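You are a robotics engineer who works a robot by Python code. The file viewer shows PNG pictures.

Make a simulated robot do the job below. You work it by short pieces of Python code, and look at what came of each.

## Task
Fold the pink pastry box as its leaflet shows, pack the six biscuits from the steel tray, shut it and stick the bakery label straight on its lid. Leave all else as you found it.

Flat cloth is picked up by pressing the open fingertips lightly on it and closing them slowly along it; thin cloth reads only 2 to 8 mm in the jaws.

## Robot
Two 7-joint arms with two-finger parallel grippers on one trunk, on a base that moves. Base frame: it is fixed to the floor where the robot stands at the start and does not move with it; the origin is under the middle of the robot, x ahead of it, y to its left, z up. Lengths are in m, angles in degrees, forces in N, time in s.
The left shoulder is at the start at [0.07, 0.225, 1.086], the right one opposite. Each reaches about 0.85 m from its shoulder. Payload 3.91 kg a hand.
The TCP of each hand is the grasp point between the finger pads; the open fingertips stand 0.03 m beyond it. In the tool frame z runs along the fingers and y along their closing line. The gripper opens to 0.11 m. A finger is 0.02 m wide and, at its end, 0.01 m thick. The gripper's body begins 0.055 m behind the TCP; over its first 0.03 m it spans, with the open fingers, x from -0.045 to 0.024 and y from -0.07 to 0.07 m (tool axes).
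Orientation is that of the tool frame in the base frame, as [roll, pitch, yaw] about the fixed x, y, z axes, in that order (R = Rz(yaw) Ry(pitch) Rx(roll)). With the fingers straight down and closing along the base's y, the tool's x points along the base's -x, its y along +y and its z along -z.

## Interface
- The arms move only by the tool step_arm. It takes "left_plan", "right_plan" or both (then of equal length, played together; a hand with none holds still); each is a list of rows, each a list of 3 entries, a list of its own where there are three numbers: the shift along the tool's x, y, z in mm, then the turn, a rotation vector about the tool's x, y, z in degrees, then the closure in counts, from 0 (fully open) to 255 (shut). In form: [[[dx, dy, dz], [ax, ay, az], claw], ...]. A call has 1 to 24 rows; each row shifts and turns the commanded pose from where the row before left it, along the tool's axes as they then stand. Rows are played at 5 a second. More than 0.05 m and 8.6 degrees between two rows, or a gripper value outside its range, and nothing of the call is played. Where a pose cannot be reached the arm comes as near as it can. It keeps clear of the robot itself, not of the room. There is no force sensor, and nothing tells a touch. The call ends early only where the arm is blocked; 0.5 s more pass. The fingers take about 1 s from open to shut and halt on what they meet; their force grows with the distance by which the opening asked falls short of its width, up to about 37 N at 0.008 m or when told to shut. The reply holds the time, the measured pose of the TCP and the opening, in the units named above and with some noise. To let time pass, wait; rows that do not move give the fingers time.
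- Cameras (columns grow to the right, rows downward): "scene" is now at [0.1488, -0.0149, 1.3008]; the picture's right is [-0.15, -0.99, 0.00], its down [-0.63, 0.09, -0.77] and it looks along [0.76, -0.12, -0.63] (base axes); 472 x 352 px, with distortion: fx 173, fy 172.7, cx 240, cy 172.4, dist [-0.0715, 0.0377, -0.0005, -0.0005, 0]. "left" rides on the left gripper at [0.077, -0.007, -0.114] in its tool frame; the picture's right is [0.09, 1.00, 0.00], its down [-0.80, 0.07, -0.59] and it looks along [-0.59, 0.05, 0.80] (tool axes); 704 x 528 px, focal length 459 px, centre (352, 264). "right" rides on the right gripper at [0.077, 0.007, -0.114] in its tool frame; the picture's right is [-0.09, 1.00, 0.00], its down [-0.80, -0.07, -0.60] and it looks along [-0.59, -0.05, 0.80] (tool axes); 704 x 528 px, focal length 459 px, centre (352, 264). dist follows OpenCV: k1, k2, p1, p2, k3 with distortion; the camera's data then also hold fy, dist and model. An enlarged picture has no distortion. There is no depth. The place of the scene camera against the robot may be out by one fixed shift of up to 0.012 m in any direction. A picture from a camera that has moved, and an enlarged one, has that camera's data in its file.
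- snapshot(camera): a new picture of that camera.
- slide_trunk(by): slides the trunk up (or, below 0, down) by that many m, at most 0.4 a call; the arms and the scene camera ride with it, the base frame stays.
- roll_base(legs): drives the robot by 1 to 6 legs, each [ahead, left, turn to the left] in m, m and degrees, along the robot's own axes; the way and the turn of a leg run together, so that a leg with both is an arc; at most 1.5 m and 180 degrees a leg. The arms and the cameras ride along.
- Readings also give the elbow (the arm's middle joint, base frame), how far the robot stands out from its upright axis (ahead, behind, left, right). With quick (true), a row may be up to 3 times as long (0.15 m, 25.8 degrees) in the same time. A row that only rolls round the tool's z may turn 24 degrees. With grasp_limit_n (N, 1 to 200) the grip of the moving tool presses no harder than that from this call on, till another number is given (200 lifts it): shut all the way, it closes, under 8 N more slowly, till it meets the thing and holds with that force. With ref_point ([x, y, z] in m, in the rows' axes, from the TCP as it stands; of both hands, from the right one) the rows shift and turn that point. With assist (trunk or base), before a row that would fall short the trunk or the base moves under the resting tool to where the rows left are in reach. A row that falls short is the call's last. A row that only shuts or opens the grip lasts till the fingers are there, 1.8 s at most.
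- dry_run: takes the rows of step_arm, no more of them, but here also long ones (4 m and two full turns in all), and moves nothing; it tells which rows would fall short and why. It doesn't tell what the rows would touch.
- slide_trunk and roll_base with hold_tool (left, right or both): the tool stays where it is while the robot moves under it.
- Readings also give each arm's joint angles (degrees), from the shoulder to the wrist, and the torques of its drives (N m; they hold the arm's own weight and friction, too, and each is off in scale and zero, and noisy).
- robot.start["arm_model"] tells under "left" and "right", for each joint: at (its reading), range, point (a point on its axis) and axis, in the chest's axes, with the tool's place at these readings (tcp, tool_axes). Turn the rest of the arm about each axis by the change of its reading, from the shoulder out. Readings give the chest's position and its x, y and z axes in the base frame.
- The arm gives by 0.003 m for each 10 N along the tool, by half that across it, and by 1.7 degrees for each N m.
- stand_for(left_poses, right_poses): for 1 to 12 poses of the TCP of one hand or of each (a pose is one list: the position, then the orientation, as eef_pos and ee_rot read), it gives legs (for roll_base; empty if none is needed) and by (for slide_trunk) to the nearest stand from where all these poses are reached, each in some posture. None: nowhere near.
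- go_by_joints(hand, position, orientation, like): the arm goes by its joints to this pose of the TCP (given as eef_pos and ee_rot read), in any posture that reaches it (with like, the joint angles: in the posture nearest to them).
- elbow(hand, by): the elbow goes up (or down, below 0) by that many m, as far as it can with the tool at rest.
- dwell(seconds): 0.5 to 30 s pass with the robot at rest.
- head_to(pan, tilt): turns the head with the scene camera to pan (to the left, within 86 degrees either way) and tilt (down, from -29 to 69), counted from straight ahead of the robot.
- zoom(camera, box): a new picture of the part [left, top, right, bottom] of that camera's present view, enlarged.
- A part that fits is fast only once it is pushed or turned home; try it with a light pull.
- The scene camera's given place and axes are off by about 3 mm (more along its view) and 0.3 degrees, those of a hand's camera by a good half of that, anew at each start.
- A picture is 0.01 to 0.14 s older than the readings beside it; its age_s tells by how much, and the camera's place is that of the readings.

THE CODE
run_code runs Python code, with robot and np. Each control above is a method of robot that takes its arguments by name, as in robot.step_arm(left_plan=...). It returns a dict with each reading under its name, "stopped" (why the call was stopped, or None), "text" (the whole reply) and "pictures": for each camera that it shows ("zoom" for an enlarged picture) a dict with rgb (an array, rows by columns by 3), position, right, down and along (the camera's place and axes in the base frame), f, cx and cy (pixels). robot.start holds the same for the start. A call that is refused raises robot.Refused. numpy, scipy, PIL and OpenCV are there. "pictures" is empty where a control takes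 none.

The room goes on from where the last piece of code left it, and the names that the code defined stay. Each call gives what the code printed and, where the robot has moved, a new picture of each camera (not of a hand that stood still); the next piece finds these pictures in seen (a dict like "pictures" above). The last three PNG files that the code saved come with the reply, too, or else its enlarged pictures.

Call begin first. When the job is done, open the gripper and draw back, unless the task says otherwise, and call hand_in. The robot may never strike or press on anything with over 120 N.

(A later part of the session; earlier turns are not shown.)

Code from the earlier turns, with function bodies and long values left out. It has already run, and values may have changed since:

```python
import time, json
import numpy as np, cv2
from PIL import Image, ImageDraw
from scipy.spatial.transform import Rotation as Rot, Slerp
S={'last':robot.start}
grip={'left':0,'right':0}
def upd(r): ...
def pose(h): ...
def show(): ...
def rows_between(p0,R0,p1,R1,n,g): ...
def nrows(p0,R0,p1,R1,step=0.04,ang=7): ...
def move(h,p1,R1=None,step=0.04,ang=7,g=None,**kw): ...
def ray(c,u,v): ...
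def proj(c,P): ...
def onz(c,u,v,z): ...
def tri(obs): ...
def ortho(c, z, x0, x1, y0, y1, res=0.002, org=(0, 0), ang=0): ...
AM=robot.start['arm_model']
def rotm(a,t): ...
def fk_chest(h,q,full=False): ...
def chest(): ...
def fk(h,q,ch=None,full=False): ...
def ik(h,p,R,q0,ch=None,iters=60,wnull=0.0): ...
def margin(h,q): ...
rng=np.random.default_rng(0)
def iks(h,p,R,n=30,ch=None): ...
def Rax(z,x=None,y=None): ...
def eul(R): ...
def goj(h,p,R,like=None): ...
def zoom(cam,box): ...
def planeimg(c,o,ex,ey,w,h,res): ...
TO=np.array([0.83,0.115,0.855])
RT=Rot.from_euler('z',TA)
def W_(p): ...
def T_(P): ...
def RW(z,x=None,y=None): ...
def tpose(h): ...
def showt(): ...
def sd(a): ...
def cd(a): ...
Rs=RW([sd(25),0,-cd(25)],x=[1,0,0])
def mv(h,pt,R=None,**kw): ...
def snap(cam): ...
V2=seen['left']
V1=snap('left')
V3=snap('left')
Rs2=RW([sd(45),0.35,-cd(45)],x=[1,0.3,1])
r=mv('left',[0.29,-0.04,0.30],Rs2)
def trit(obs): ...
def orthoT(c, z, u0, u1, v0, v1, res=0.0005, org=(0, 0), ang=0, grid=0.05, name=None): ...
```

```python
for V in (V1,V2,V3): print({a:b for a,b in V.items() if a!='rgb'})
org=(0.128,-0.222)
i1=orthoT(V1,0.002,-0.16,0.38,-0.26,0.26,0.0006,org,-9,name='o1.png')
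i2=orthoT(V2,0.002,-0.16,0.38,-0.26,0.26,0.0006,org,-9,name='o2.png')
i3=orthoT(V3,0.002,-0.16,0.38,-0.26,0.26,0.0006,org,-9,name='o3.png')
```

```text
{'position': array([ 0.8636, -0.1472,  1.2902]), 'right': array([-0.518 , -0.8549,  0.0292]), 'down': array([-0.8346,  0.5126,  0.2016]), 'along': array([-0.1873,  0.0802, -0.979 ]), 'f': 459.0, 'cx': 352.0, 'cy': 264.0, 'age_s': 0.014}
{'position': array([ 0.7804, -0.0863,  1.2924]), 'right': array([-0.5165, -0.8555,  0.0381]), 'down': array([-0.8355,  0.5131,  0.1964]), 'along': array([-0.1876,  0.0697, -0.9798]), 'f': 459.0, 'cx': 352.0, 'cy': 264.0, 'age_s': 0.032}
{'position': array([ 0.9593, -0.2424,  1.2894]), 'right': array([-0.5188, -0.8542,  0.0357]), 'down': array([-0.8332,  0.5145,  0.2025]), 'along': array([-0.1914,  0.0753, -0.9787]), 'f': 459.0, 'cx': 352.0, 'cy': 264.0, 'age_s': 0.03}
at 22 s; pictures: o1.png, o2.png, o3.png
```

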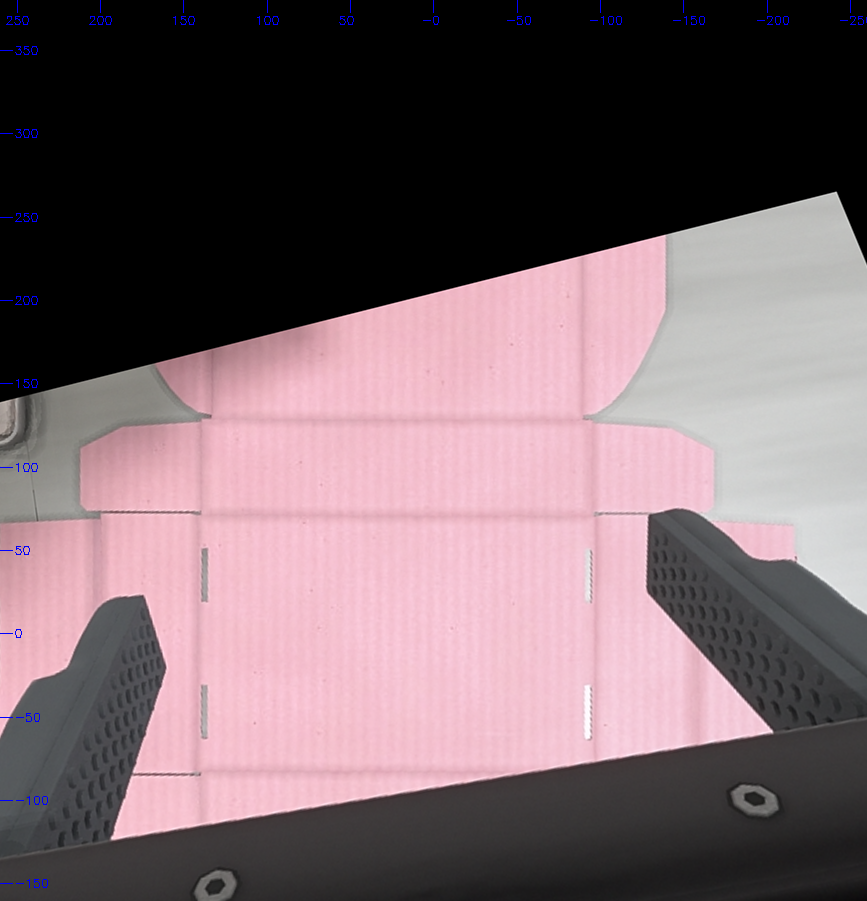

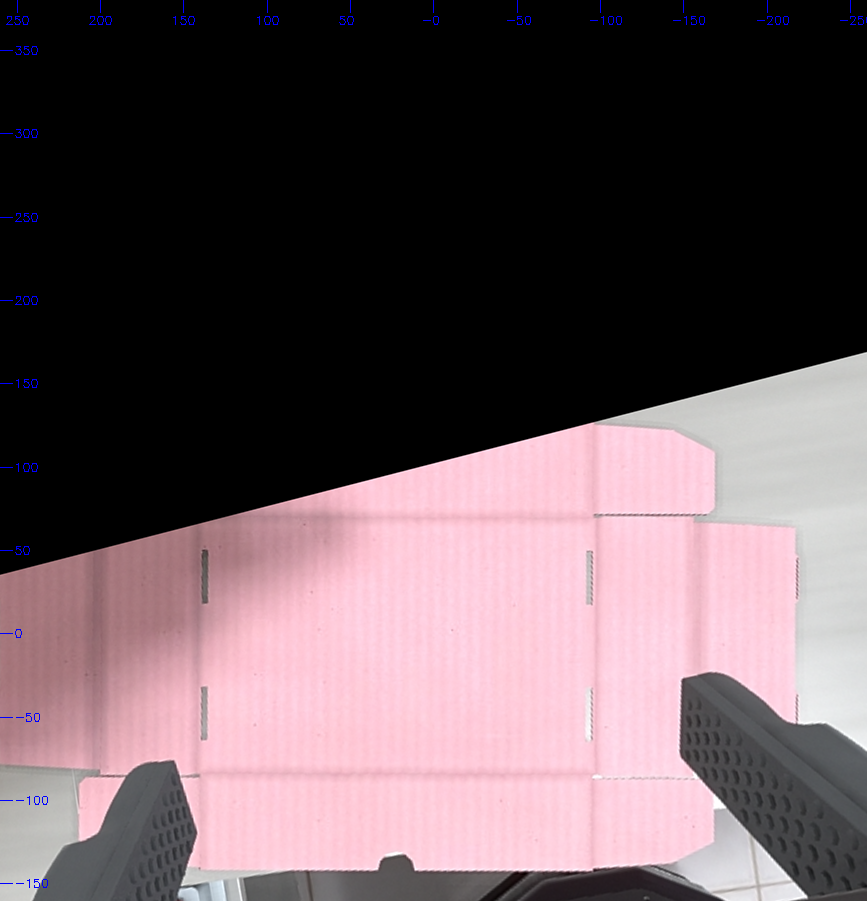

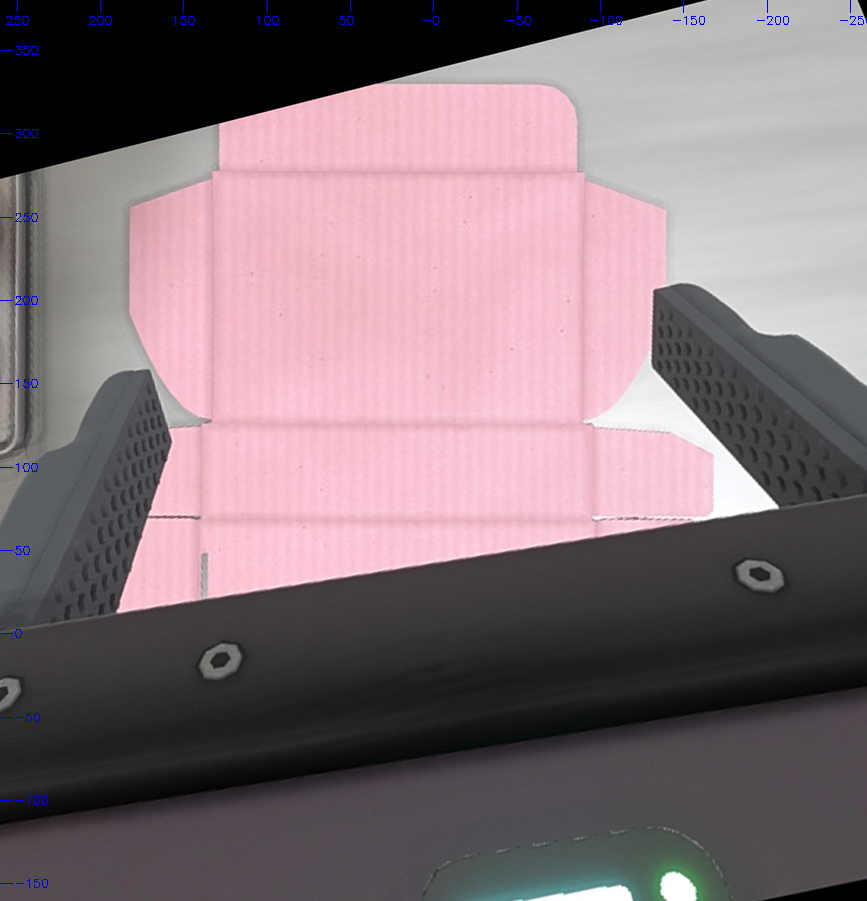

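```python
r=mv('left',[0.15,-0.10,0.33],Rs)
Rd=RW([0,0,-1],x=[-1,0,0])
r=mv('right',[0.08,-0.55,0.25],Rd); showt()
r=upd(robot.head_to(pan=0,tilt=42))
def zoomat(cam,P,half=0.12,c=None):
    c=c or snap(cam); uv=proj(c,P)[0]; d=(np.array(P)-c['position'])@c['along']; s=half/d*c['f']
    H,Wd=c['rgb'].shape[:2]; sx=min(s*4/3,Wd/2); sy=min(s,H/2)
    x=np.clip(uv[0],sx,Wd-sx); y=np.clip(uv[1],sy,H-sy)
    return zoom(cam,[x-sx,y-sy,x+sx,y+sy])
H1=zoomat('scene',W_([0.08,-0.55,0.34]),0.14)
r=mv('right',[0.08,-0.55,0.25],RW([0,0,-1],x=[0,-1,0]),g=255); showt()
H2=zoomat('scene',W_([0.08,-0.55,0.34]),0.14)
```

```text
left T [ 0.1502 -0.099   0.332 ] x [0.91 0.   0.42] y [ 0. -1.  0.] z [ 0.42 -0.   -0.91] w 0.11 q [139.0, 50.4, -120.4, 85.5, -79.4, 15.9, -57.5]
right T [ 0.0335 -0.6383  0.3056] x [-1. -0. -0.] y [-0.    1.    0.01] z [-0.    0.01 -1.  ] w 0.1101 q [-33.8, 146.3, 54.0, 99.7, -83.7, 43.5, 143.8]
t 25.5 chestT [-0.4314 -0.4391  0.3499] hdg -35.9
left T [ 0.1526 -0.0978  0.3302] x [0.91 0.   0.42] y [ 0. -1.  0.] z [ 0.42 -0.   -0.91] w 0.11 q [138.9, 50.3, -120.4, 85.4, -79.4, 15.9, -57.5]
right T [ 0.0367 -0.6275  0.2977] x [-0.98 -0.18 -0.01] y [-0.18  0.98  0.  ] z [ 0.01  0.01 -1.  ] w 0.0001 q [-36.4, 146.3, 56.5, 99.8, -83.6, 41.4, 135.1]
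t 28.6 chestT [-0.4298 -0.4387  0.3505] hdg -35.9
at 29 s; pictures: scene, right, left, 036_zoom.png, 039_zoom.png
```

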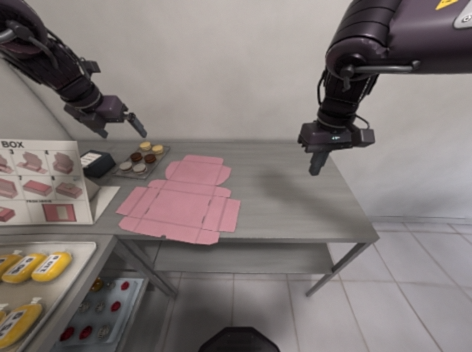

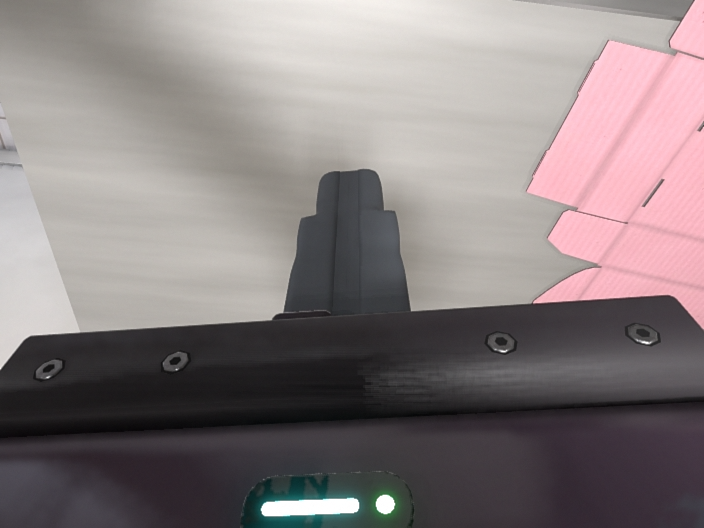

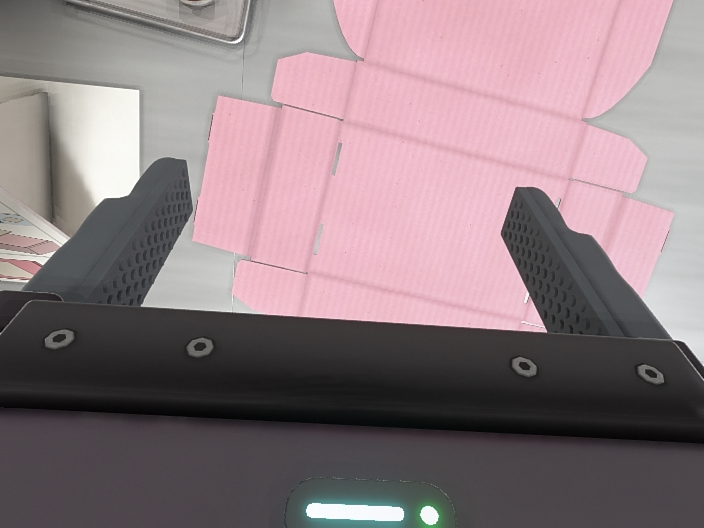

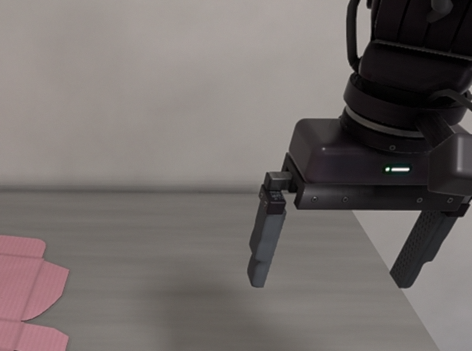

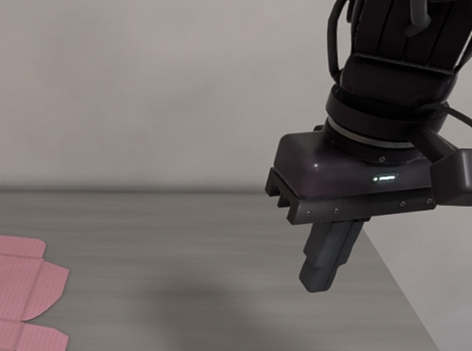

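```python
def rotm_b(a,t):
    a=np.array(a,float); a=a/np.linalg.norm(a); K=np.array([[0,-a[2],a[1]],[a[2],0,-a[0]],[-a[1],a[0],0]])
    return np.eye(3)+np.sin(t)[:,None,None]*K+(1-np.cos(t))[:,None,None]*(K@K)
def fkb(h,Q):
    m=AM[h]; n=len(Q); R=np.tile(np.eye(3),(n,1,1)); t=np.zeros((n,3)); pts=[]; axs=[]
    for i in range(7):
        p=np.array(m['point'][i]); a=np.array(m['axis'][i])
        pts.append(R@p+t); axs.append(R@a)
        Ri=rotm_b(a,np.radians(Q[:,i]-m['at'][i]))
        t=t+np.einsum('nij,nj->ni',R,p-Ri@p); R=R@Ri
    return R@np.array(m['tcp'])+t, R@np.array(m['tool_axes']).T, np.stack(pts,1), np.stack(axs,1)
def ikb(h,Pc,Rc,Q0,iters=60,wn=0.6,free7=False):
    lim=np.array(AM[h]['range']).copy()
    if free7: lim[6]=[-1e4,1e4]
    Q=np.clip(np.array(Q0,float),lim[:,0],lim[:,1]); mid=lim.mean(1); hw=(lim[:,1]-lim[:,0])/2
    for it in range(iters):
        P,RR,pts,axs=fkb(h,Q)
        e=np.concatenate([Pc-P,0.3*Rot.from_matrix(Rc@RR.transpose(0,2,1)).as_rotvec()],1)
        J=np.concatenate([np.cross(axs,P[:,None]-pts),0.3*axs],2).transpose(0,2,1)
        act=np.ones(Q.shape,bool)
        for _ in range(2):
            Ja=J*act[:,None,:]
            Ji=Ja.transpose(0,2,1)@np.linalg.inv(Ja@Ja.transpose(0,2,1)+(1e-3 if it<iters-8 else 1e-4)*np.eye(6))
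            dq=np.einsum('nij,nj->ni',Ji,e)
            if it<iters-10:
                g=-wn*((Q-mid)/hw)**7*act; dq+=g-np.einsum('nij,nj->ni',Ji,np.einsum('nij,nj->ni',Ja,g))
            bad=((Q<=lim[:,0]+1e-6)&(dq<0))|((Q>=lim[:,1]-1e-6)&(dq>0)); act&=~bad
        dq=np.degrees(dq); mm=np.abs(dq).max(1,keepdims=True); dq*=np.minimum(1,20/np.maximum(mm,1e-9))
        Q=np.clip(Q+dq,lim[:,0],lim[:,1])
    P,RR,pts,axs=fkb(h,Q)
    e=np.concatenate([Pc-P,0.3*Rot.from_matrix(Rc@RR.transpose(0,2,1)).as_rotvec()],1)
    mg=np.minimum(Q-lim[:,0],lim[:,1]-Q).min(1)
    return Q,np.linalg.norm(e,axis=1),mg,pts
lim=np.array(AM['right']['range'])
Rdn=Rax([0,0,-1],x=[-1,0,0]).as_matrix()
t0=time.time()
for dz in (-0.30,-0.42,-0.54):
    print('TCP below chest',dz)
    for x in (0.65,0.55,0.45,0.35):
        row=''
        for y in (0.15,0.05,-0.05,-0.15,-0.3):
            Q,e,mg,pts=ikb('right',np.array([x,y,dz]),Rdn,rng.uniform(lim[:,0],lim[:,1],(40,7)),free7=True)
            ok=e<1e-3
            if ok.any():
                i=np.argmax(np.where(ok,mg,-1)); row+=' | %3.0f (j5 %4.0f j6 %4.0f ez %5.2f)'%(mg[i],Q[i,4],Q[i,5],pts[i,3,2])
            else: row+=' | '+' '*30
        print(x,row)
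print(time.time()-t0)
```

```text
TCP below chest -0.3
0.65  |                                |   2 (j5  -21 j6  -87 ez -0.07) |  13 (j5  -63 j6  -90 ez -0.09) |  10 (j5  -74 j6   32 ez  0.01) |  11 (j5   65 j6 -104 ez -0.14)
0.55  |                                |  13 (j5  -71 j6   24 ez  0.04) |  15 (j5  -69 j6   19 ez  0.05) |  14 (j5  -70 j6   15 ez  0.05) |  11 (j5  -73 j6   13 ez  0.04)
0.45  |   4 (j5  -71 j6   20 ez  0.04) |  17 (j5  -67 j6   16 ez  0.07) |  17 (j5  -67 j6   11 ez  0.07) |  14 (j5  -70 j6    7 ez  0.06) |  12 (j5  -52 j6   16 ez  0.13)
0.35  |   7 (j5  -68 j6   15 ez  0.06) |  20 (j5  -64 j6   11 ez  0.08) |  18 (j5  -66 j6    5 ez  0.08) |  14 (j5  -70 j6    1 ez  0.06) |  15 (j5  -54 j6    6 ez  0.13)
TCP below chest -0.42
0.65  |                                |                                |  12 (j5  -22 j6  -78 ez -0.14) |  23 (j5  -46 j6  -78 ez -0.15) |  25 (j5   28 j6  -85 ez -0.18)
0.55  |                                |   8 (j5  -62 j6  -82 ez -0.18) |  16 (j5  -68 j6    4 ez -0.05) |  16 (j5  -68 j6    1 ez -0.05) |  17 (j5  -67 j6    2 ez -0.05)
0.45  |   1 (j5   -3 j6  -95 ez -0.24) |  16 (j5  -68 j6   -1 ez -0.05) |  17 (j5  -67 j6   -5 ez -0.04) |  17 (j5  -67 j6   -8 ez -0.04) |  17 (j5  -67 j6   -8 ez -0.04)
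0.35  |   9 (j5   21 j6 -101 ez -0.28) |  17 (j5  -67 j6   -8 ez -0.04) |  17 (j5  -67 j6  -14 ez -0.04) |  16 (j5  -68 j6  -18 ez -0.05) |  17 (j5  -67 j6  -18 ez -0.05)
TCP below chest -0.54
0.65  |                                |                                |                                |                                |                               
0.55  |                                |   3 (j5  -14 j6  -64 ez -0.18) |  21 (j5  -51 j6  -59 ez -0.20) |  30 (j5  -51 j6  -68 ez -0.24) |  37 (j5  -47 j6  -71 ez -0.24)
0.45  |   0 (j5  -26 j6  -69 ez -0.21) |  19 (j5  -65 j6  -54 ez -0.22) |  25 (j5  -54 j6  -78 ez -0.28) |  29 (j5  -52 j6  -81 ez -0.29) |  32 (j5  -51 j6  -81 ez -0.29)
0.35  |   9 (j5  -37 j6  -78 ez -0.27) |  22 (j5  -53 j6  -80 ez -0.29) |  29 (j5  -47 j6  -83 ez -0.30) |  30 (j5  -47 j6  -83 ez -0.30) |  31 (j5  -53 j6  -24 ez -0.12)
11.751536130905151
at 29 s; pictures: none, as the robot has not moved
```

```python
c=seen['right']; p,R=pose('right'); M=R.as_matrix()
zc=zoom('right',[230,140,470,320])
im=planeimg(zc,p+M@np.array([0.010,-0.03,0.04]),M[:,1],-M[:,2],0.06,0.10,0.000125).copy()
for k in range(-60,41,10):
    y=int((0.04-k/1000)/0.000125); cv2.line(im,(0,y),(30,y),(255,0,0),1); cv2.putText(im,str(k),(32,y+4),0,0.4,(255,0,0),1)
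for k in range(-30,31,5):
    x=int((0.03+k/1000)/0.000125); cv2.line(im,(x,0),(x,30),(255,0,0),1); cv2.putText(im,str(k),(x-8,42),0,0.4,(255,0,0),1)
c=seen['left']; p,R=pose('left'); M=R.as_matrix()
zc=zoom('left',[0,130,260,325])
im2=planeimg(zc,p+M@np.array([0.03,-0.055,0.04]),-M[:,0],-M[:,2],0.06,0.10,0.000125).copy()
Image.fromarray(np.hstack([im,im2])).save('fing.png')
```

```text
at 29 s; pictures: fing.png
```

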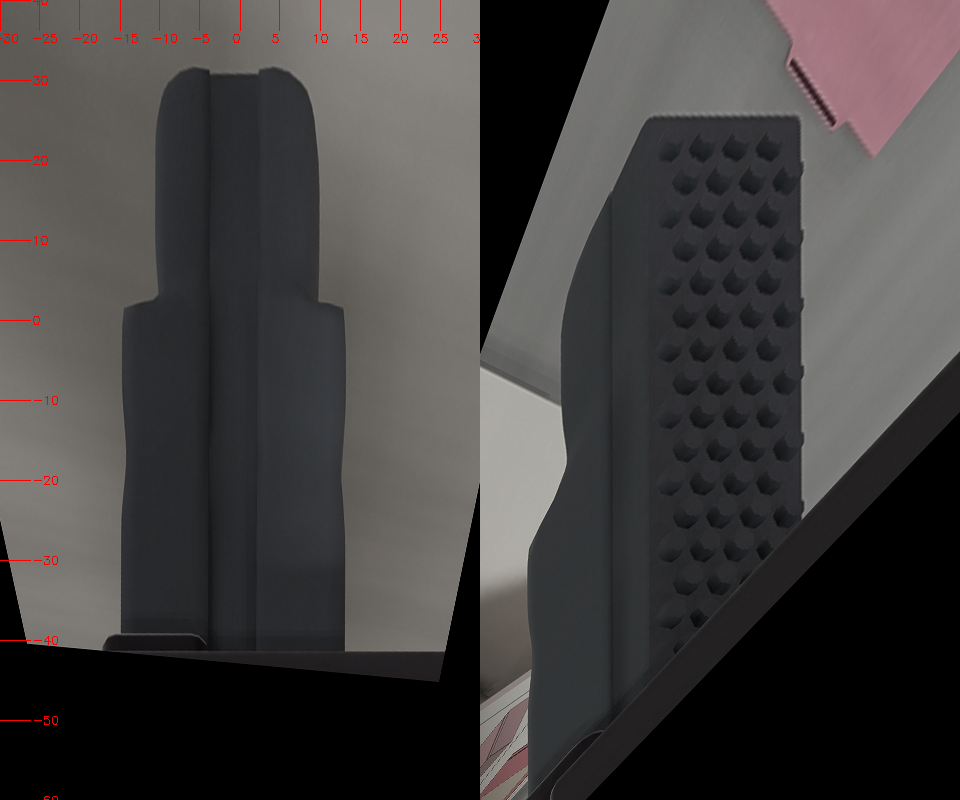

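```python
r=upd(robot.slide_trunk(by=0.12))
r=upd(robot.roll_base(legs=[[0.085,0.02,0]])); showt()
def postures(h,pt,R,n=120,top=6,pr=True):
    c,C=chest(); Pc=C.T@(W_(pt)-c); Rc=C.T@R.as_matrix()
    Q,e,mg,pts=ikb(h,Pc,Rc,rng.uniform(lim[:,0],lim[:,1],(n,7)))
    out=[]
    for i in np.argsort(-mg):
        if e[i]<1e-3 and all(np.abs(Q[i]-o).max()>25 for o in out):
            out.append(Q[i])
            if pr: print(h,Q[i].round(0),'mg %.0f'%mg[i],'elbowT',T_(C@pts[i,3]+c).round(2))
            if len(out)>=top: break
    if pr and not out: print(h,'none; best err',e.min())
    return out
for x in ([-1,0,0],[0,-1,0],[1,0,0],[0,1,0]):
    print(x); postures('right',[0.12,-0.6,0.05],RW([0,0,-1],x=x))
```

```text
left T [ 0.2375 -0.079   0.4495] x [0.91 0.   0.42] y [ 0. -1.  0.] z [ 0.42 -0.   -0.91] w 0.11 q [139.6, 50.3, -121.3, 85.8, -79.0, 16.3, -57.2]
right T [ 0.1225 -0.6087  0.4171] x [-0.98 -0.18 -0.01] y [-0.18  0.98  0.  ] z [ 0.01  0.   -1.  ] w 0.0001 q [-36.6, 146.0, 56.9, 99.9, -84.1, 41.2, 135.0]
t 32.5 chestT [-0.3443 -0.4179  0.4698] hdg -35.9
[-1, 0, 0]
right [  77.   39. -101.   91.  -70.  -10.  141.] mg 14 elbowT [-0.04 -0.82  0.41]
right [   5.   -0.   -6.   99.    2. -104.    5.] mg 11 elbowT [-0.23 -0.64  0.17]
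right [   7.    5.  -16.   98.   28. -105.  -12.] mg 10 elbowT [-0.22 -0.66  0.18]
[0, -1, 0]
right [  81.   38. -108.   92.  -67.   -7.   53.] mg 17 elbowT [-0.03 -0.81  0.43]
right [   5.   -1.   -6.   99.    0. -104.  -84.] mg 11 elbowT [-0.23 -0.64  0.17]
[1, 0, 0]
right [  81.   38. -108.   92.  -67.   -7.  -37.] mg 17 elbowT [-0.03 -0.81  0.43]
right [   8.  -11.   11.   95.  -47. -107. -144.] mg 8 elbowT [-0.22 -0.59  0.18]
right [  13.   11.  -28.   93.   59. -109.  148.] mg 6 elbowT [-0.19 -0.69  0.19]
[0, 1, 0]
right [  84.   38. -111.   92.  -65.   -6. -126.] mg 19 elbowT [-0.03 -0.81  0.43]
right [   5.   -1.   -6.   99.   -1. -104.   96.] mg 11 elbowT [-0.23 -0.64  0.17]
right [   7.    5.  -15.   98.   25. -105.   80.] mg 10 elbowT [-0.22 -0.66  0.18]
at 32 s; pictures: scene, right, left
```

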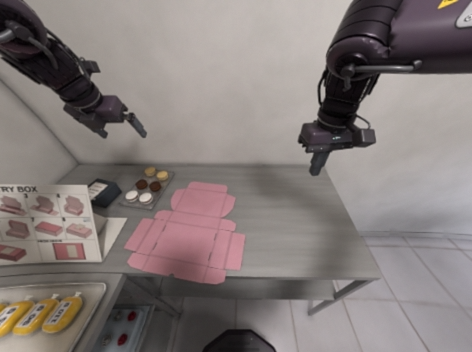

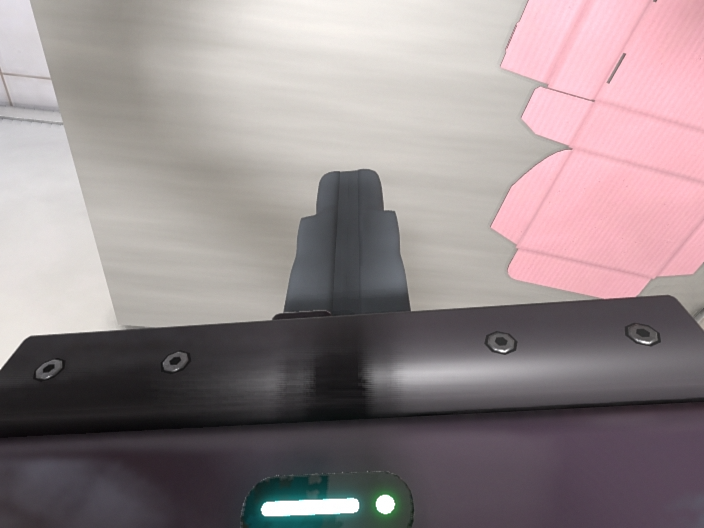

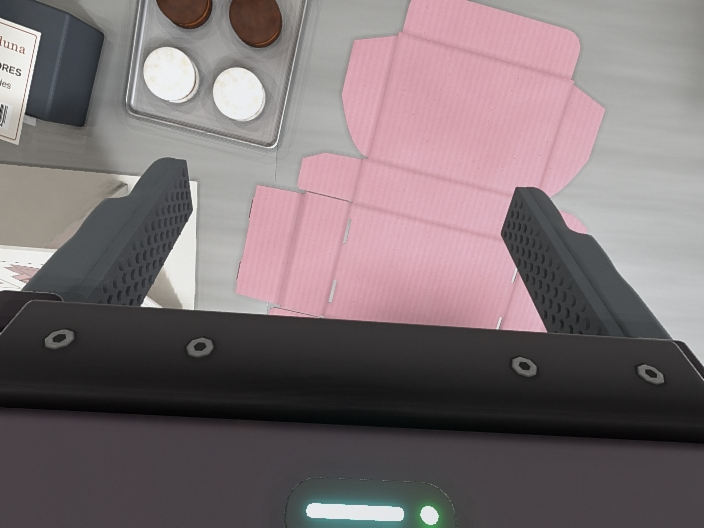

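```python
Rdf=RW([0,0,-1],x=[1,0,0])
qs=postures('right',[0.14,-0.62,0.17],Rdf)
q,e=ik('right',W_([0.14,-0.62,0.17]),Rdf,[81,38,-108,92,-67,-7,-37],wnull=0.5); print(q,e)
r=goj('right',W_([0.14,-0.62,0.17]),Rdf,q); showt()
```

```text
right [ 105.   40. -117.   99.  -71.    8.  -33.] mg 13 elbowT [-0.04 -0.82  0.52]
right [-62. 147.  43. 102. -56.  17. -26.] mg 0 elbowT [-0.04 -0.79  0.58]
[ 103.441    40.9651 -115.0769   98.5388  -72.4122    7.5996  -33.3157] 5.241406008724187e-08
left T [ 0.2365 -0.0792  0.4502] x [0.91 0.   0.42] y [ 0. -1.  0.] z [ 0.42 -0.   -0.91] w 0.11 q [139.6, 50.1, -121.3, 85.6, -79.0, 16.4, -57.3]
right T [ 0.1402 -0.6205  0.1707] x [ 1.   -0.   -0.01] y [-0. -1. -0.] z [-0.01  0.   -1.  ] w 0.0001 q [102.2, 41.7, -112.8, 98.8, -74.1, 6.8, -33.6]
t 38.2 chestT [-0.3458 -0.4183  0.4699] hdg -35.9
at 38 s; pictures: scene, right
```

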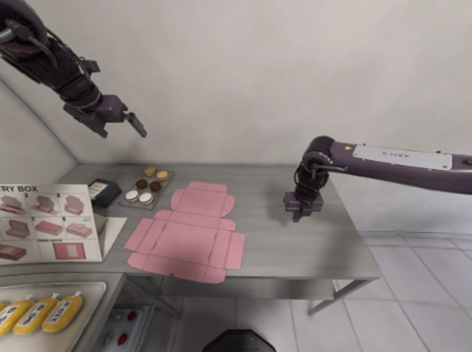

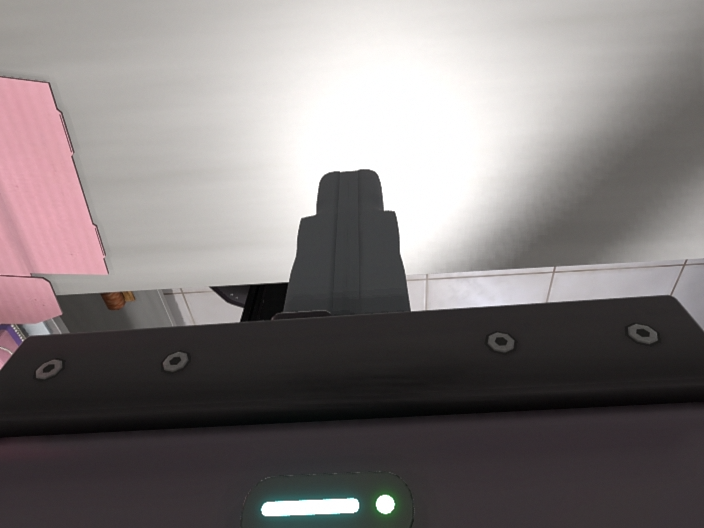

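```python
r=mv('right',[0.14,-0.62,0.045],Rdf,step=0.025)
z0=tpose('right')[0][2]; zc=z0; tq0=np.array(r['right_joint torques'])
def wrench(h,dt):
    P,RR,pts,axs=fk(h,S['last'][h+'_joint angles'],full=True)
    J=np.cross(axs,P-pts)[:6]
    return RT.inv().apply(np.linalg.lstsq(J,-np.array(dt)[:6],rcond=None)[0])
for i in range(12):
    r=upd(robot.step_arm(right_plan=[[[0,0,2],[0,0,0],255]])); zc-=0.002
    p=tpose('right')[0]; tq=np.array(r['right_joint torques'])
    print('%.4f'%zc,p,tq,wrench('right',tq-tq0).round(1),r['t'])
    if p[2]-zc>0.003: break
for i in range(3):
    r=upd(robot.step_arm(right_plan=[[[0,0,0],[0,0,0],255]]))
    p=tpose('right')[0]; tq=np.array(r['right_joint torques'])
    print('hold',p,tq,wrench('right',tq-tq0).round(1),r['t'])
print(r['text'])
r=upd(robot.step_arm(right_plan=[[[0,0,-20],[0,0,0],255]])); print(zc+0.02,tpose('right')[0])
```

```text
0.0414 [ 0.1401 -0.6207  0.0406] [11.3   0.99  6.24 -0.55  0.11 -0.04 -0.13] [-0.3 -0.1  0.3] 40.2
0.0394 [ 0.1391 -0.6202  0.0392] [11.62  1.07  6.23 -0.44  0.06  0.02 -0.11] [ 0.1  0.2 -0.8] 40.8
0.0374 [ 0.139  -0.62    0.0368] [11.74  0.88  6.58 -0.28 -0.01  0.03 -0.1 ] [ 0.4 -0.2 -1.6] 41.7
0.0354 [ 0.1414 -0.6203  0.0355] [11.3   1.5   6.27 -0.38  0.11 -0.04 -0.15] [ 0.3  0.5 -0.6] 42.3
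0.0334 [ 0.1413 -0.6202  0.0355] [10.54  0.82  5.78 -0.58  0.25 -0.02 -0.14] [-0.7 -0.4  2.6] 42.7
0.0314 [ 0.1413 -0.6202  0.0355] [ 9.65  0.45  5.51 -0.53  0.43  0.13 -0.14] [-1.  -1.2  5. ] 43.2
hold [ 0.1414 -0.6202  0.0355] [10.09  0.37  5.4  -0.44  0.43  0.06 -0.13] [-0.9 -1.1  4.1] 43.4
hold [ 0.1414 -0.6202  0.0355] [ 9.96  0.46  5.47 -0.5   0.47  0.03 -0.12] [-1.1 -1.1  4.5] 43.7
hold [ 0.1414 -0.6202  0.0355] [10.03  0.5   5.42 -0.41  0.48  0.02 -0.12] [-0.9 -1.   4.2] 44.0
t: 44.0
left_eef_pos: [0.9755, -0.0867, 1.3054]
left_ee_rot: [179.8, -25.0, -35.8]
left_gripper_width: 0.11
left_joint angles: [139.0, 50.6, -121.5, 86.4, -78.3, 15.8, -56.8]
left_joint torques: [16.03, -8.43, 9.57, -4.03, 0.61, -0.33, -0.06]
left_elbow: [0.7305, 0.2204, 1.4756]
right_eef_pos: [0.5819, -0.4707, 0.8905]
right_ee_rot: [179.9, 0.0, -35.9]
right_gripper_width: 0.0001
right_joint angles: [85.4, 35.7, -117.5, 86.3, -59.5, -2.1, -38.8]
right_joint torques: [10.03, 0.5, 5.42, -0.41, 0.48, 0.02, -0.12]
right_elbow: [0.3366, -0.5223, 1.3016]
right joints allow a turn about the tool's z of: [220.0, -140.0]
trunk travel left (down, up): [-0.826, 0.114]
robot x, y, heading: [0.3011, -0.0216, -35.9]
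stands out: [0.627, 0.265, 0.524, 0.465]
chest position: [0.3041, -0.022, 1.3303]
chest axes: [[0.8125, -0.5829, -0.0036], [0.5829, 0.8125, -0.0006], [0.0032, -0.0016, 1.0]]
head pan, tilt: [0.0, 42.0]
0.05139999999999999 [ 0.1397 -0.6189  0.0511]
at 45 s; pictures: scene, right
```

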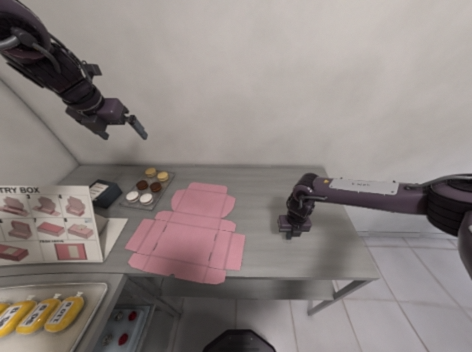

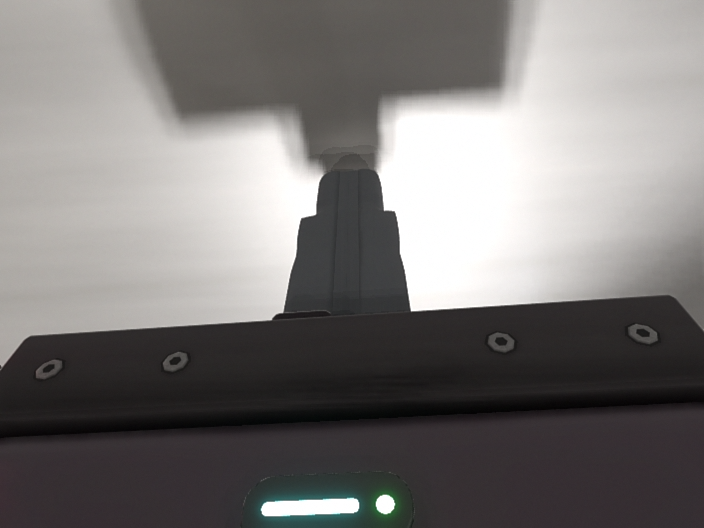

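```python
TO[2]=0.860
CMD={}
def sync(hs=('left','right'),n=4):
    acc={h:[] for h in hs}
    for i in range(n):
        upd(robot.dwell(seconds=0.5))
        for h in hs: acc[h].append(pose(h))
    for h in hs:
        CMD[h]=(np.mean([a[0] for a in acc[h]],0),Rot.concatenate([a[1] for a in acc[h]]).mean())
def cmdT(h): return T_(CMD[h][0])
def build(L,Rr,step,ang):
    # L,Rr: lists of (p_world,R,g) or None
    wp={'left':L,'right':Rr}; hs=[h for h in wp if wp[h]]; n=max(len(wp[h]) for h in hs)
    cur={h:CMD[h]+(grip[h],) for h in hs}; rows={h:[] for h in hs}; poses={h:[] for h in hs}
    for i in range(n):
        nx={}
        for h in hs:
            w=wp[h][min(i,len(wp[h])-1)]
            nx[h]=(np.array(w[0],float) if w[0] is not None else cur[h][0], w[1] if w[1] is not None else cur[h][1], w[2] if len(w)>2 and w[2] is not None else cur[h][2])
        k=max(nrows(cur[h][0],cur[h][1],nx[h][0],nx[h][1],step,ang) for h in hs)
        for h in hs:
            rows[h]+=rows_between(cur[h][0],cur[h][1],nx[h][0],nx[h][1],k,nx[h][2])
            sl=Slerp([0,1],Rot.concatenate([cur[h][1],nx[h][1]]))
            poses[h]+=[(cur[h][0]+(nx[h][0]-cur[h][0])*(j+1)/k,sl((j+1)/k),nx[h][2]) for j in range(k)]
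        cur=nx
    return hs,rows,poses
class Short(Exception): pass
def path(L=None,R=None,step=0.03,ang=6,dry=False,**kw):
    hs,rows,poses=build(L,R,step,ang); n=len(rows[hs[0]])
    if dry:
        if n>24:
            hs,rows,poses=build(L,R,10,170)
        r=robot.dry_run(**{h+'_plan':rows[h][:24] for h in hs}); return r
    for i in range(0,n,24):
        r=upd(robot.step_arm(**{h+'_plan':rows[h][i:i+24] for h in hs},**kw))
        j=min(i+24,n)-1
        for h in hs: CMD[h]=poses[h][j][:2]; grip[h]=poses[h][j][2]
        if r['stopped'] or 'out of reach' in r['text'] or 'short by' in r['text']:
            print([l for l in r['text'].split('\n') if 'reach' in l or 'short' in l or 'block' in l or 'stop' in l])
            for h in hs: CMD[h]=pose(h)
            showt(); raise Short()
    return r
def go(h,wps,**kw): return path(**{'L' if h=='left' else 'R':wps},**kw)
def gojT(h,pt,R,like=None):
    r=goj(h,W_(pt),R,like); CMD[h]=(W_(pt),R); return r
sync(); print(cmdT('left'),cmdT('right'))
r=go('right',[(W_([0.14,-0.62,0.20]),Rdf,255)],dry=True); print(r['text']); print(r.keys())
r=go('right',[(W_([0.14,-0.62,0.20]),Rdf,255)])
c=snap('right'); 
orthoT(V2,0.0015,-0.16,0.18,-0.26,0.26,0.0006,(0.125,-0.2),-9,name='o2.png');
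orthoT(c,0.0,-0.1,0.2,-0.85,-0.35,0.0006,name='o3.png');
```

```text
[ 0.2362 -0.0782  0.4447] [ 0.1402 -0.62    0.0463]
every row is in reach
dict_keys(['stopped', 'text', 'every row is in reach', 'pictures'])
at 48 s; pictures: scene, right, o2.png, o3.png
```

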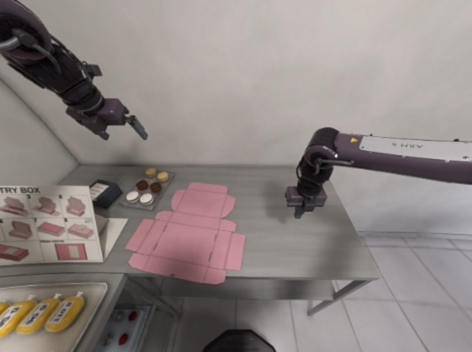

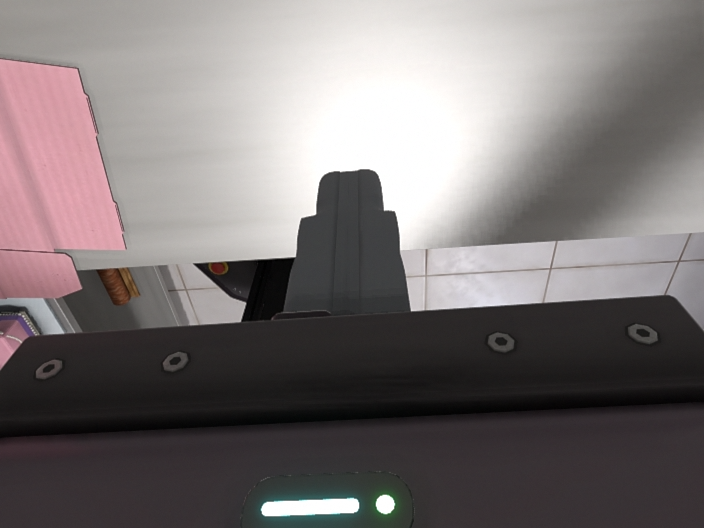

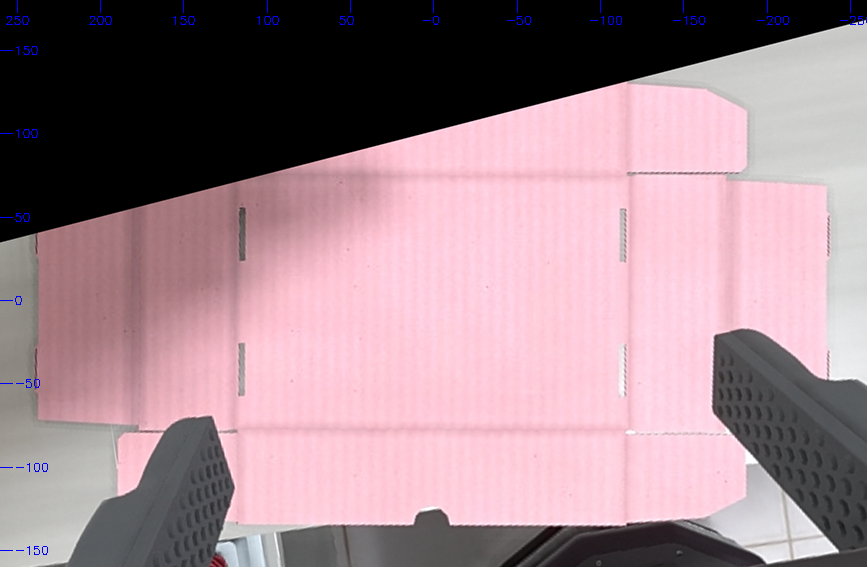

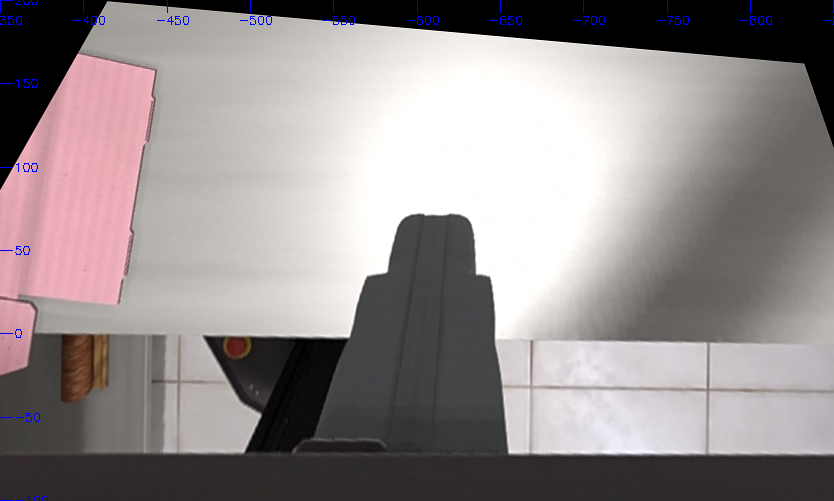

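```python
def Rdown(yaw): return RW([0,0,-1],x=[cd(yaw),sd(yaw),0])
r=go('right',[(W_([0.10,-0.74,0.20]),Rdf,255)])
plan=[(W_([0.1235,-0.1995,0.15]),Rdown(-9),0),(W_([0.1235,-0.1995,0.05]),Rdown(-9),0),(W_([0.086,-0.43,0.03]),Rdown(0),0)]
print(go('left',plan,dry=True)['text'])
r=go('left',plan[:2]); showt()
```

```text
every row is in reach
left T [ 0.1219 -0.2003  0.051 ] x [ 0.99 -0.15  0.  ] y [-0.15 -0.99 -0.  ] z [ 0.  0. -1.] w 0.11 q [94.2, 38.7, -126.1, 94.8, -56.3, 0.2, -44.0]
right T [ 0.0995 -0.7402  0.2003] x [1. 0. 0.] y [ 0. -1. -0.] z [ 0.  0. -1.] w 0.0001 q [118.2, 61.6, -126.1, 108.0, -75.3, 8.8, -46.3]
t 54.1 chestT [-0.346  -0.42    0.4684] hdg -35.9
at 54 s; pictures: scene, right, left
```

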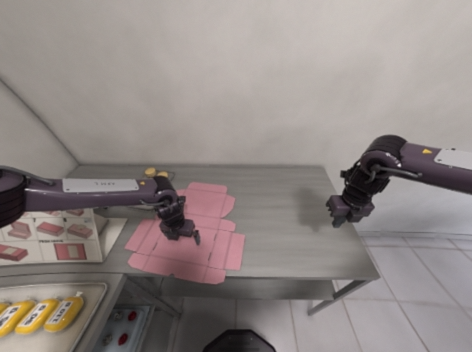

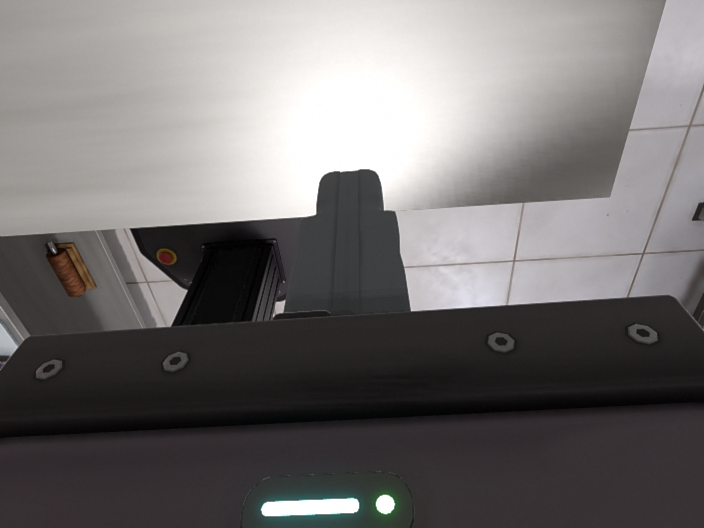

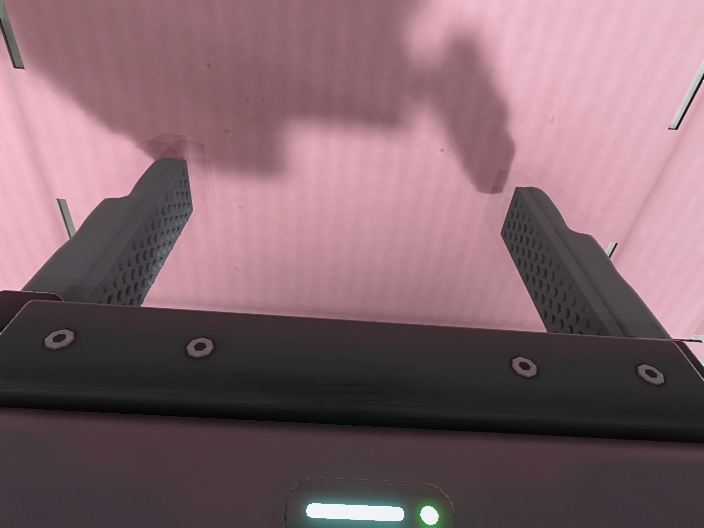

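```python
def tq(h): return np.array(S['last'][h+'_joint torques'])
r=go('left',[(W_([0.1235,-0.1995,0.036]),Rdown(-9),0)],step=0.01); t0_=tq('left')
for z in (0.032,0.030,0.028):
    r=go('left',[(W_([0.1235,-0.1995,z]),Rdown(-9),0)]); print(z,tpose('left')[0],wrench('left',tq('left')-t0_).round(1))
A1=snap('left')
r=go('left',[(W_([0.1235,-0.26,0.028]),Rdown(-6),0)],step=0.008); print(tpose('left')[0],wrench('left',tq('left')-t0_).round(1))
Image.fromarray(A1['rgb']).save('a1.png')
```

```text
0.032 [ 0.1233 -0.2001  0.0328] [ 0.3 -1.4 -1.8]
0.03 [ 0.1235 -0.1997  0.0325] [-0.9 -0.2  3.4]
0.028 [ 0.1235 -0.1997  0.0324] [-0.9  0.9  7.9]
[ 0.123  -0.2615  0.0328] [ 0.9  4.4 11.1]
at 58 s; pictures: scene, left, a1.png
```

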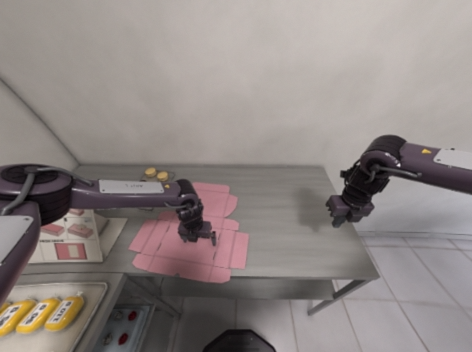

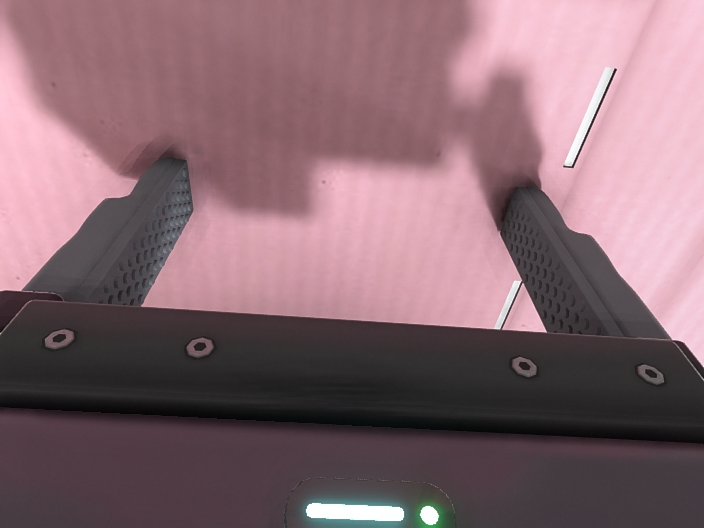

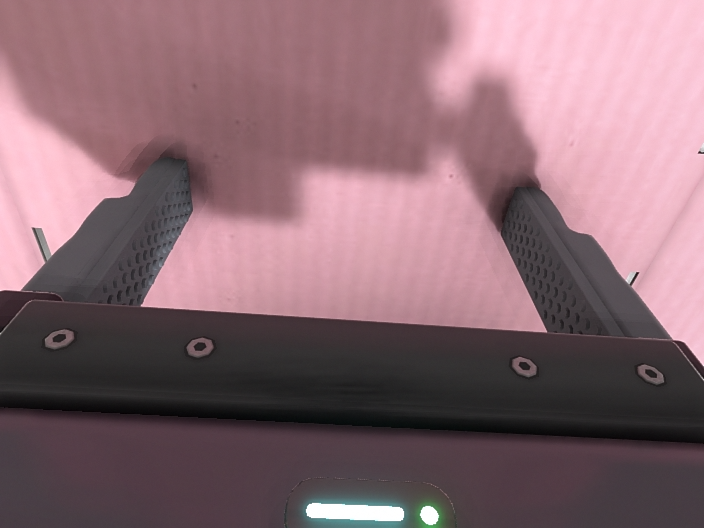

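```python
r=go('left',[(W_([0.1235,-0.26,0.08]),Rdown(-6),0),(W_([0.10,-0.22,0.28]),Rs,0)])
# ---- hinged model, mm; a toward the lid, b to the left
def mir(P,sa=1,sb=1): return [(sa*a,sb*b) for a,b in P]
ear=[(132,116),(128.5,164),(116.5,188),(82,188),(78.5,184.5),(78,116)]
PAN={'floor':(None,None,[(76,118.5),(76,-118.5),(-76,-118.5),(-76,118.5)])}
PAN['F']=('floor',((-76,0),(0,1)),[(-76,116),(-133,116),(-133,10),(-123,5),(-123,-5),(-133,-10),(-133,-116),(-76,-116)])
PAN['K']=('floor',((76,0),(0,-1)),[(76,116),(133,116),(133,-116),(76,-116)])
PAN['lid']=('K',((133,0),(0,-1)),[(133,110.5),(281,110.5),(281,-110.5),(133,-110.5)])
PAN['tuck']=('lid',((281,0),(0,-1)),[(281,106),(314,106),(327,100),(333,87),(333,-87),(327,-100),(314,-106),(281,-106)])
for s,n in ((1,'L'),(-1,'R')):
    PAN['eF'+n]=('F',((0,116*s),(s,0)),mir(ear,-1,s))
    PAN['eK'+n]=('K',((0,116*s),(s,0)),mir(ear,1,s))
    PAN['s'+n]=('floor',((0,118.5*s),(s,0)),mir([(77.5,118.5),(77.5,176.7),(-77.5,176.7),(-77.5,118.5)],1,s))
    PAN['r'+n]=('s'+n,((0,176.7*s),(s,0)),mir([(74,176.7),(74,182),(-74,182),(-74,176.7)],1,s))
    PAN['i'+n]=('r'+n,((0,182*s),(s,0)),mir([(74,182),(71,236.7),(54,236.7),(53,238.5),(28,238.5),(27,236.7),(-27,236.7),(-28,238.5),(-53,238.5),(-54,236.7),(-71,236.7),(-74,182)],1,s))
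    PAN['d'+n]=('lid',((0,110.5*s),(s,0)),mir([(135,110.5),(138,120),(150,133),(170,146),(197,159.5),(259,159.5),(277,110.5)],1,s))
BOX={'u':0.1235,'v':-0.215,'yaw':-8.0}; ANG={k:0.0 for k in PAN}
HZ=1.0
def panT(k,ang):
    par,hg,_=PAN[k]
    if par is None: return np.eye(3),np.zeros(3)
    R0,t0=panT(par,ang); p=np.array([*hg[0],HZ],float); Rk=rotm([*hg[1],0],np.radians(ang.get(k,0)))
    return R0@Rk, t0+R0@(p-Rk@p)
def RB(box=None): return RT*Rot.from_euler('z',(box or BOX)['yaw'],degrees=True)
def B_(p,box=None):
    box=box or BOX
    return W_([box['u'],box['v'],0])+RB(box).apply(np.array(p,float)/1000)
def toB(P,box=None):
    box=box or BOX
    return RB(box).inv().apply(np.array(P,float)-W_([box['u'],box['v'],0]))*1000
def RBx(z,x=None,y=None): return RB()*Rax(z,x,y)
def panpts(k,ang=None,pts=None):
    R,t=panT(k,ang or ANG); P=np.array([(a,b,HZ) for a,b in (pts or PAN[k][2])],float); return P@R.T+t
SLOTS=[[(sa*24.5,sb*112.5),(sa*56.5,sb*112.5),(sa*56.5,sb*116),(sa*24.5,sb*116)] for sa in (1,-1) for sb in (1,-1)]
def overlay(c,ang=None,box=None,name=None,scale=1,keys=None):
    im=np.ascontiguousarray(c['rgb']).copy()
    if scale!=1: im=cv2.resize(im,None,fx=scale,fy=scale,interpolation=cv2.INTER_CUBIC)
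    polys=[panpts(k,ang) for k in (keys or PAN)]+[panpts('floor',ang,s) for s in SLOTS]
    for P in polys:
        Pw=B_(P,box)
        if (((Pw-c['position'])@c['along'])<0.02).any(): continue
        uv=(proj(c,Pw)+0.5)*scale-0.5
        cv2.polylines(im,[np.round(uv*16).astype(np.int32)],True,(0,120,255),1,cv2.LINE_AA,4)
    if name: Image.fromarray(im).save(name)
    return im
upd(robot.dwell(seconds=0.5)); c=snap('left'); overlay(c,name='ov.png',scale=1.5);
```

```text
at 61 s; pictures: scene, left, ov.png
```

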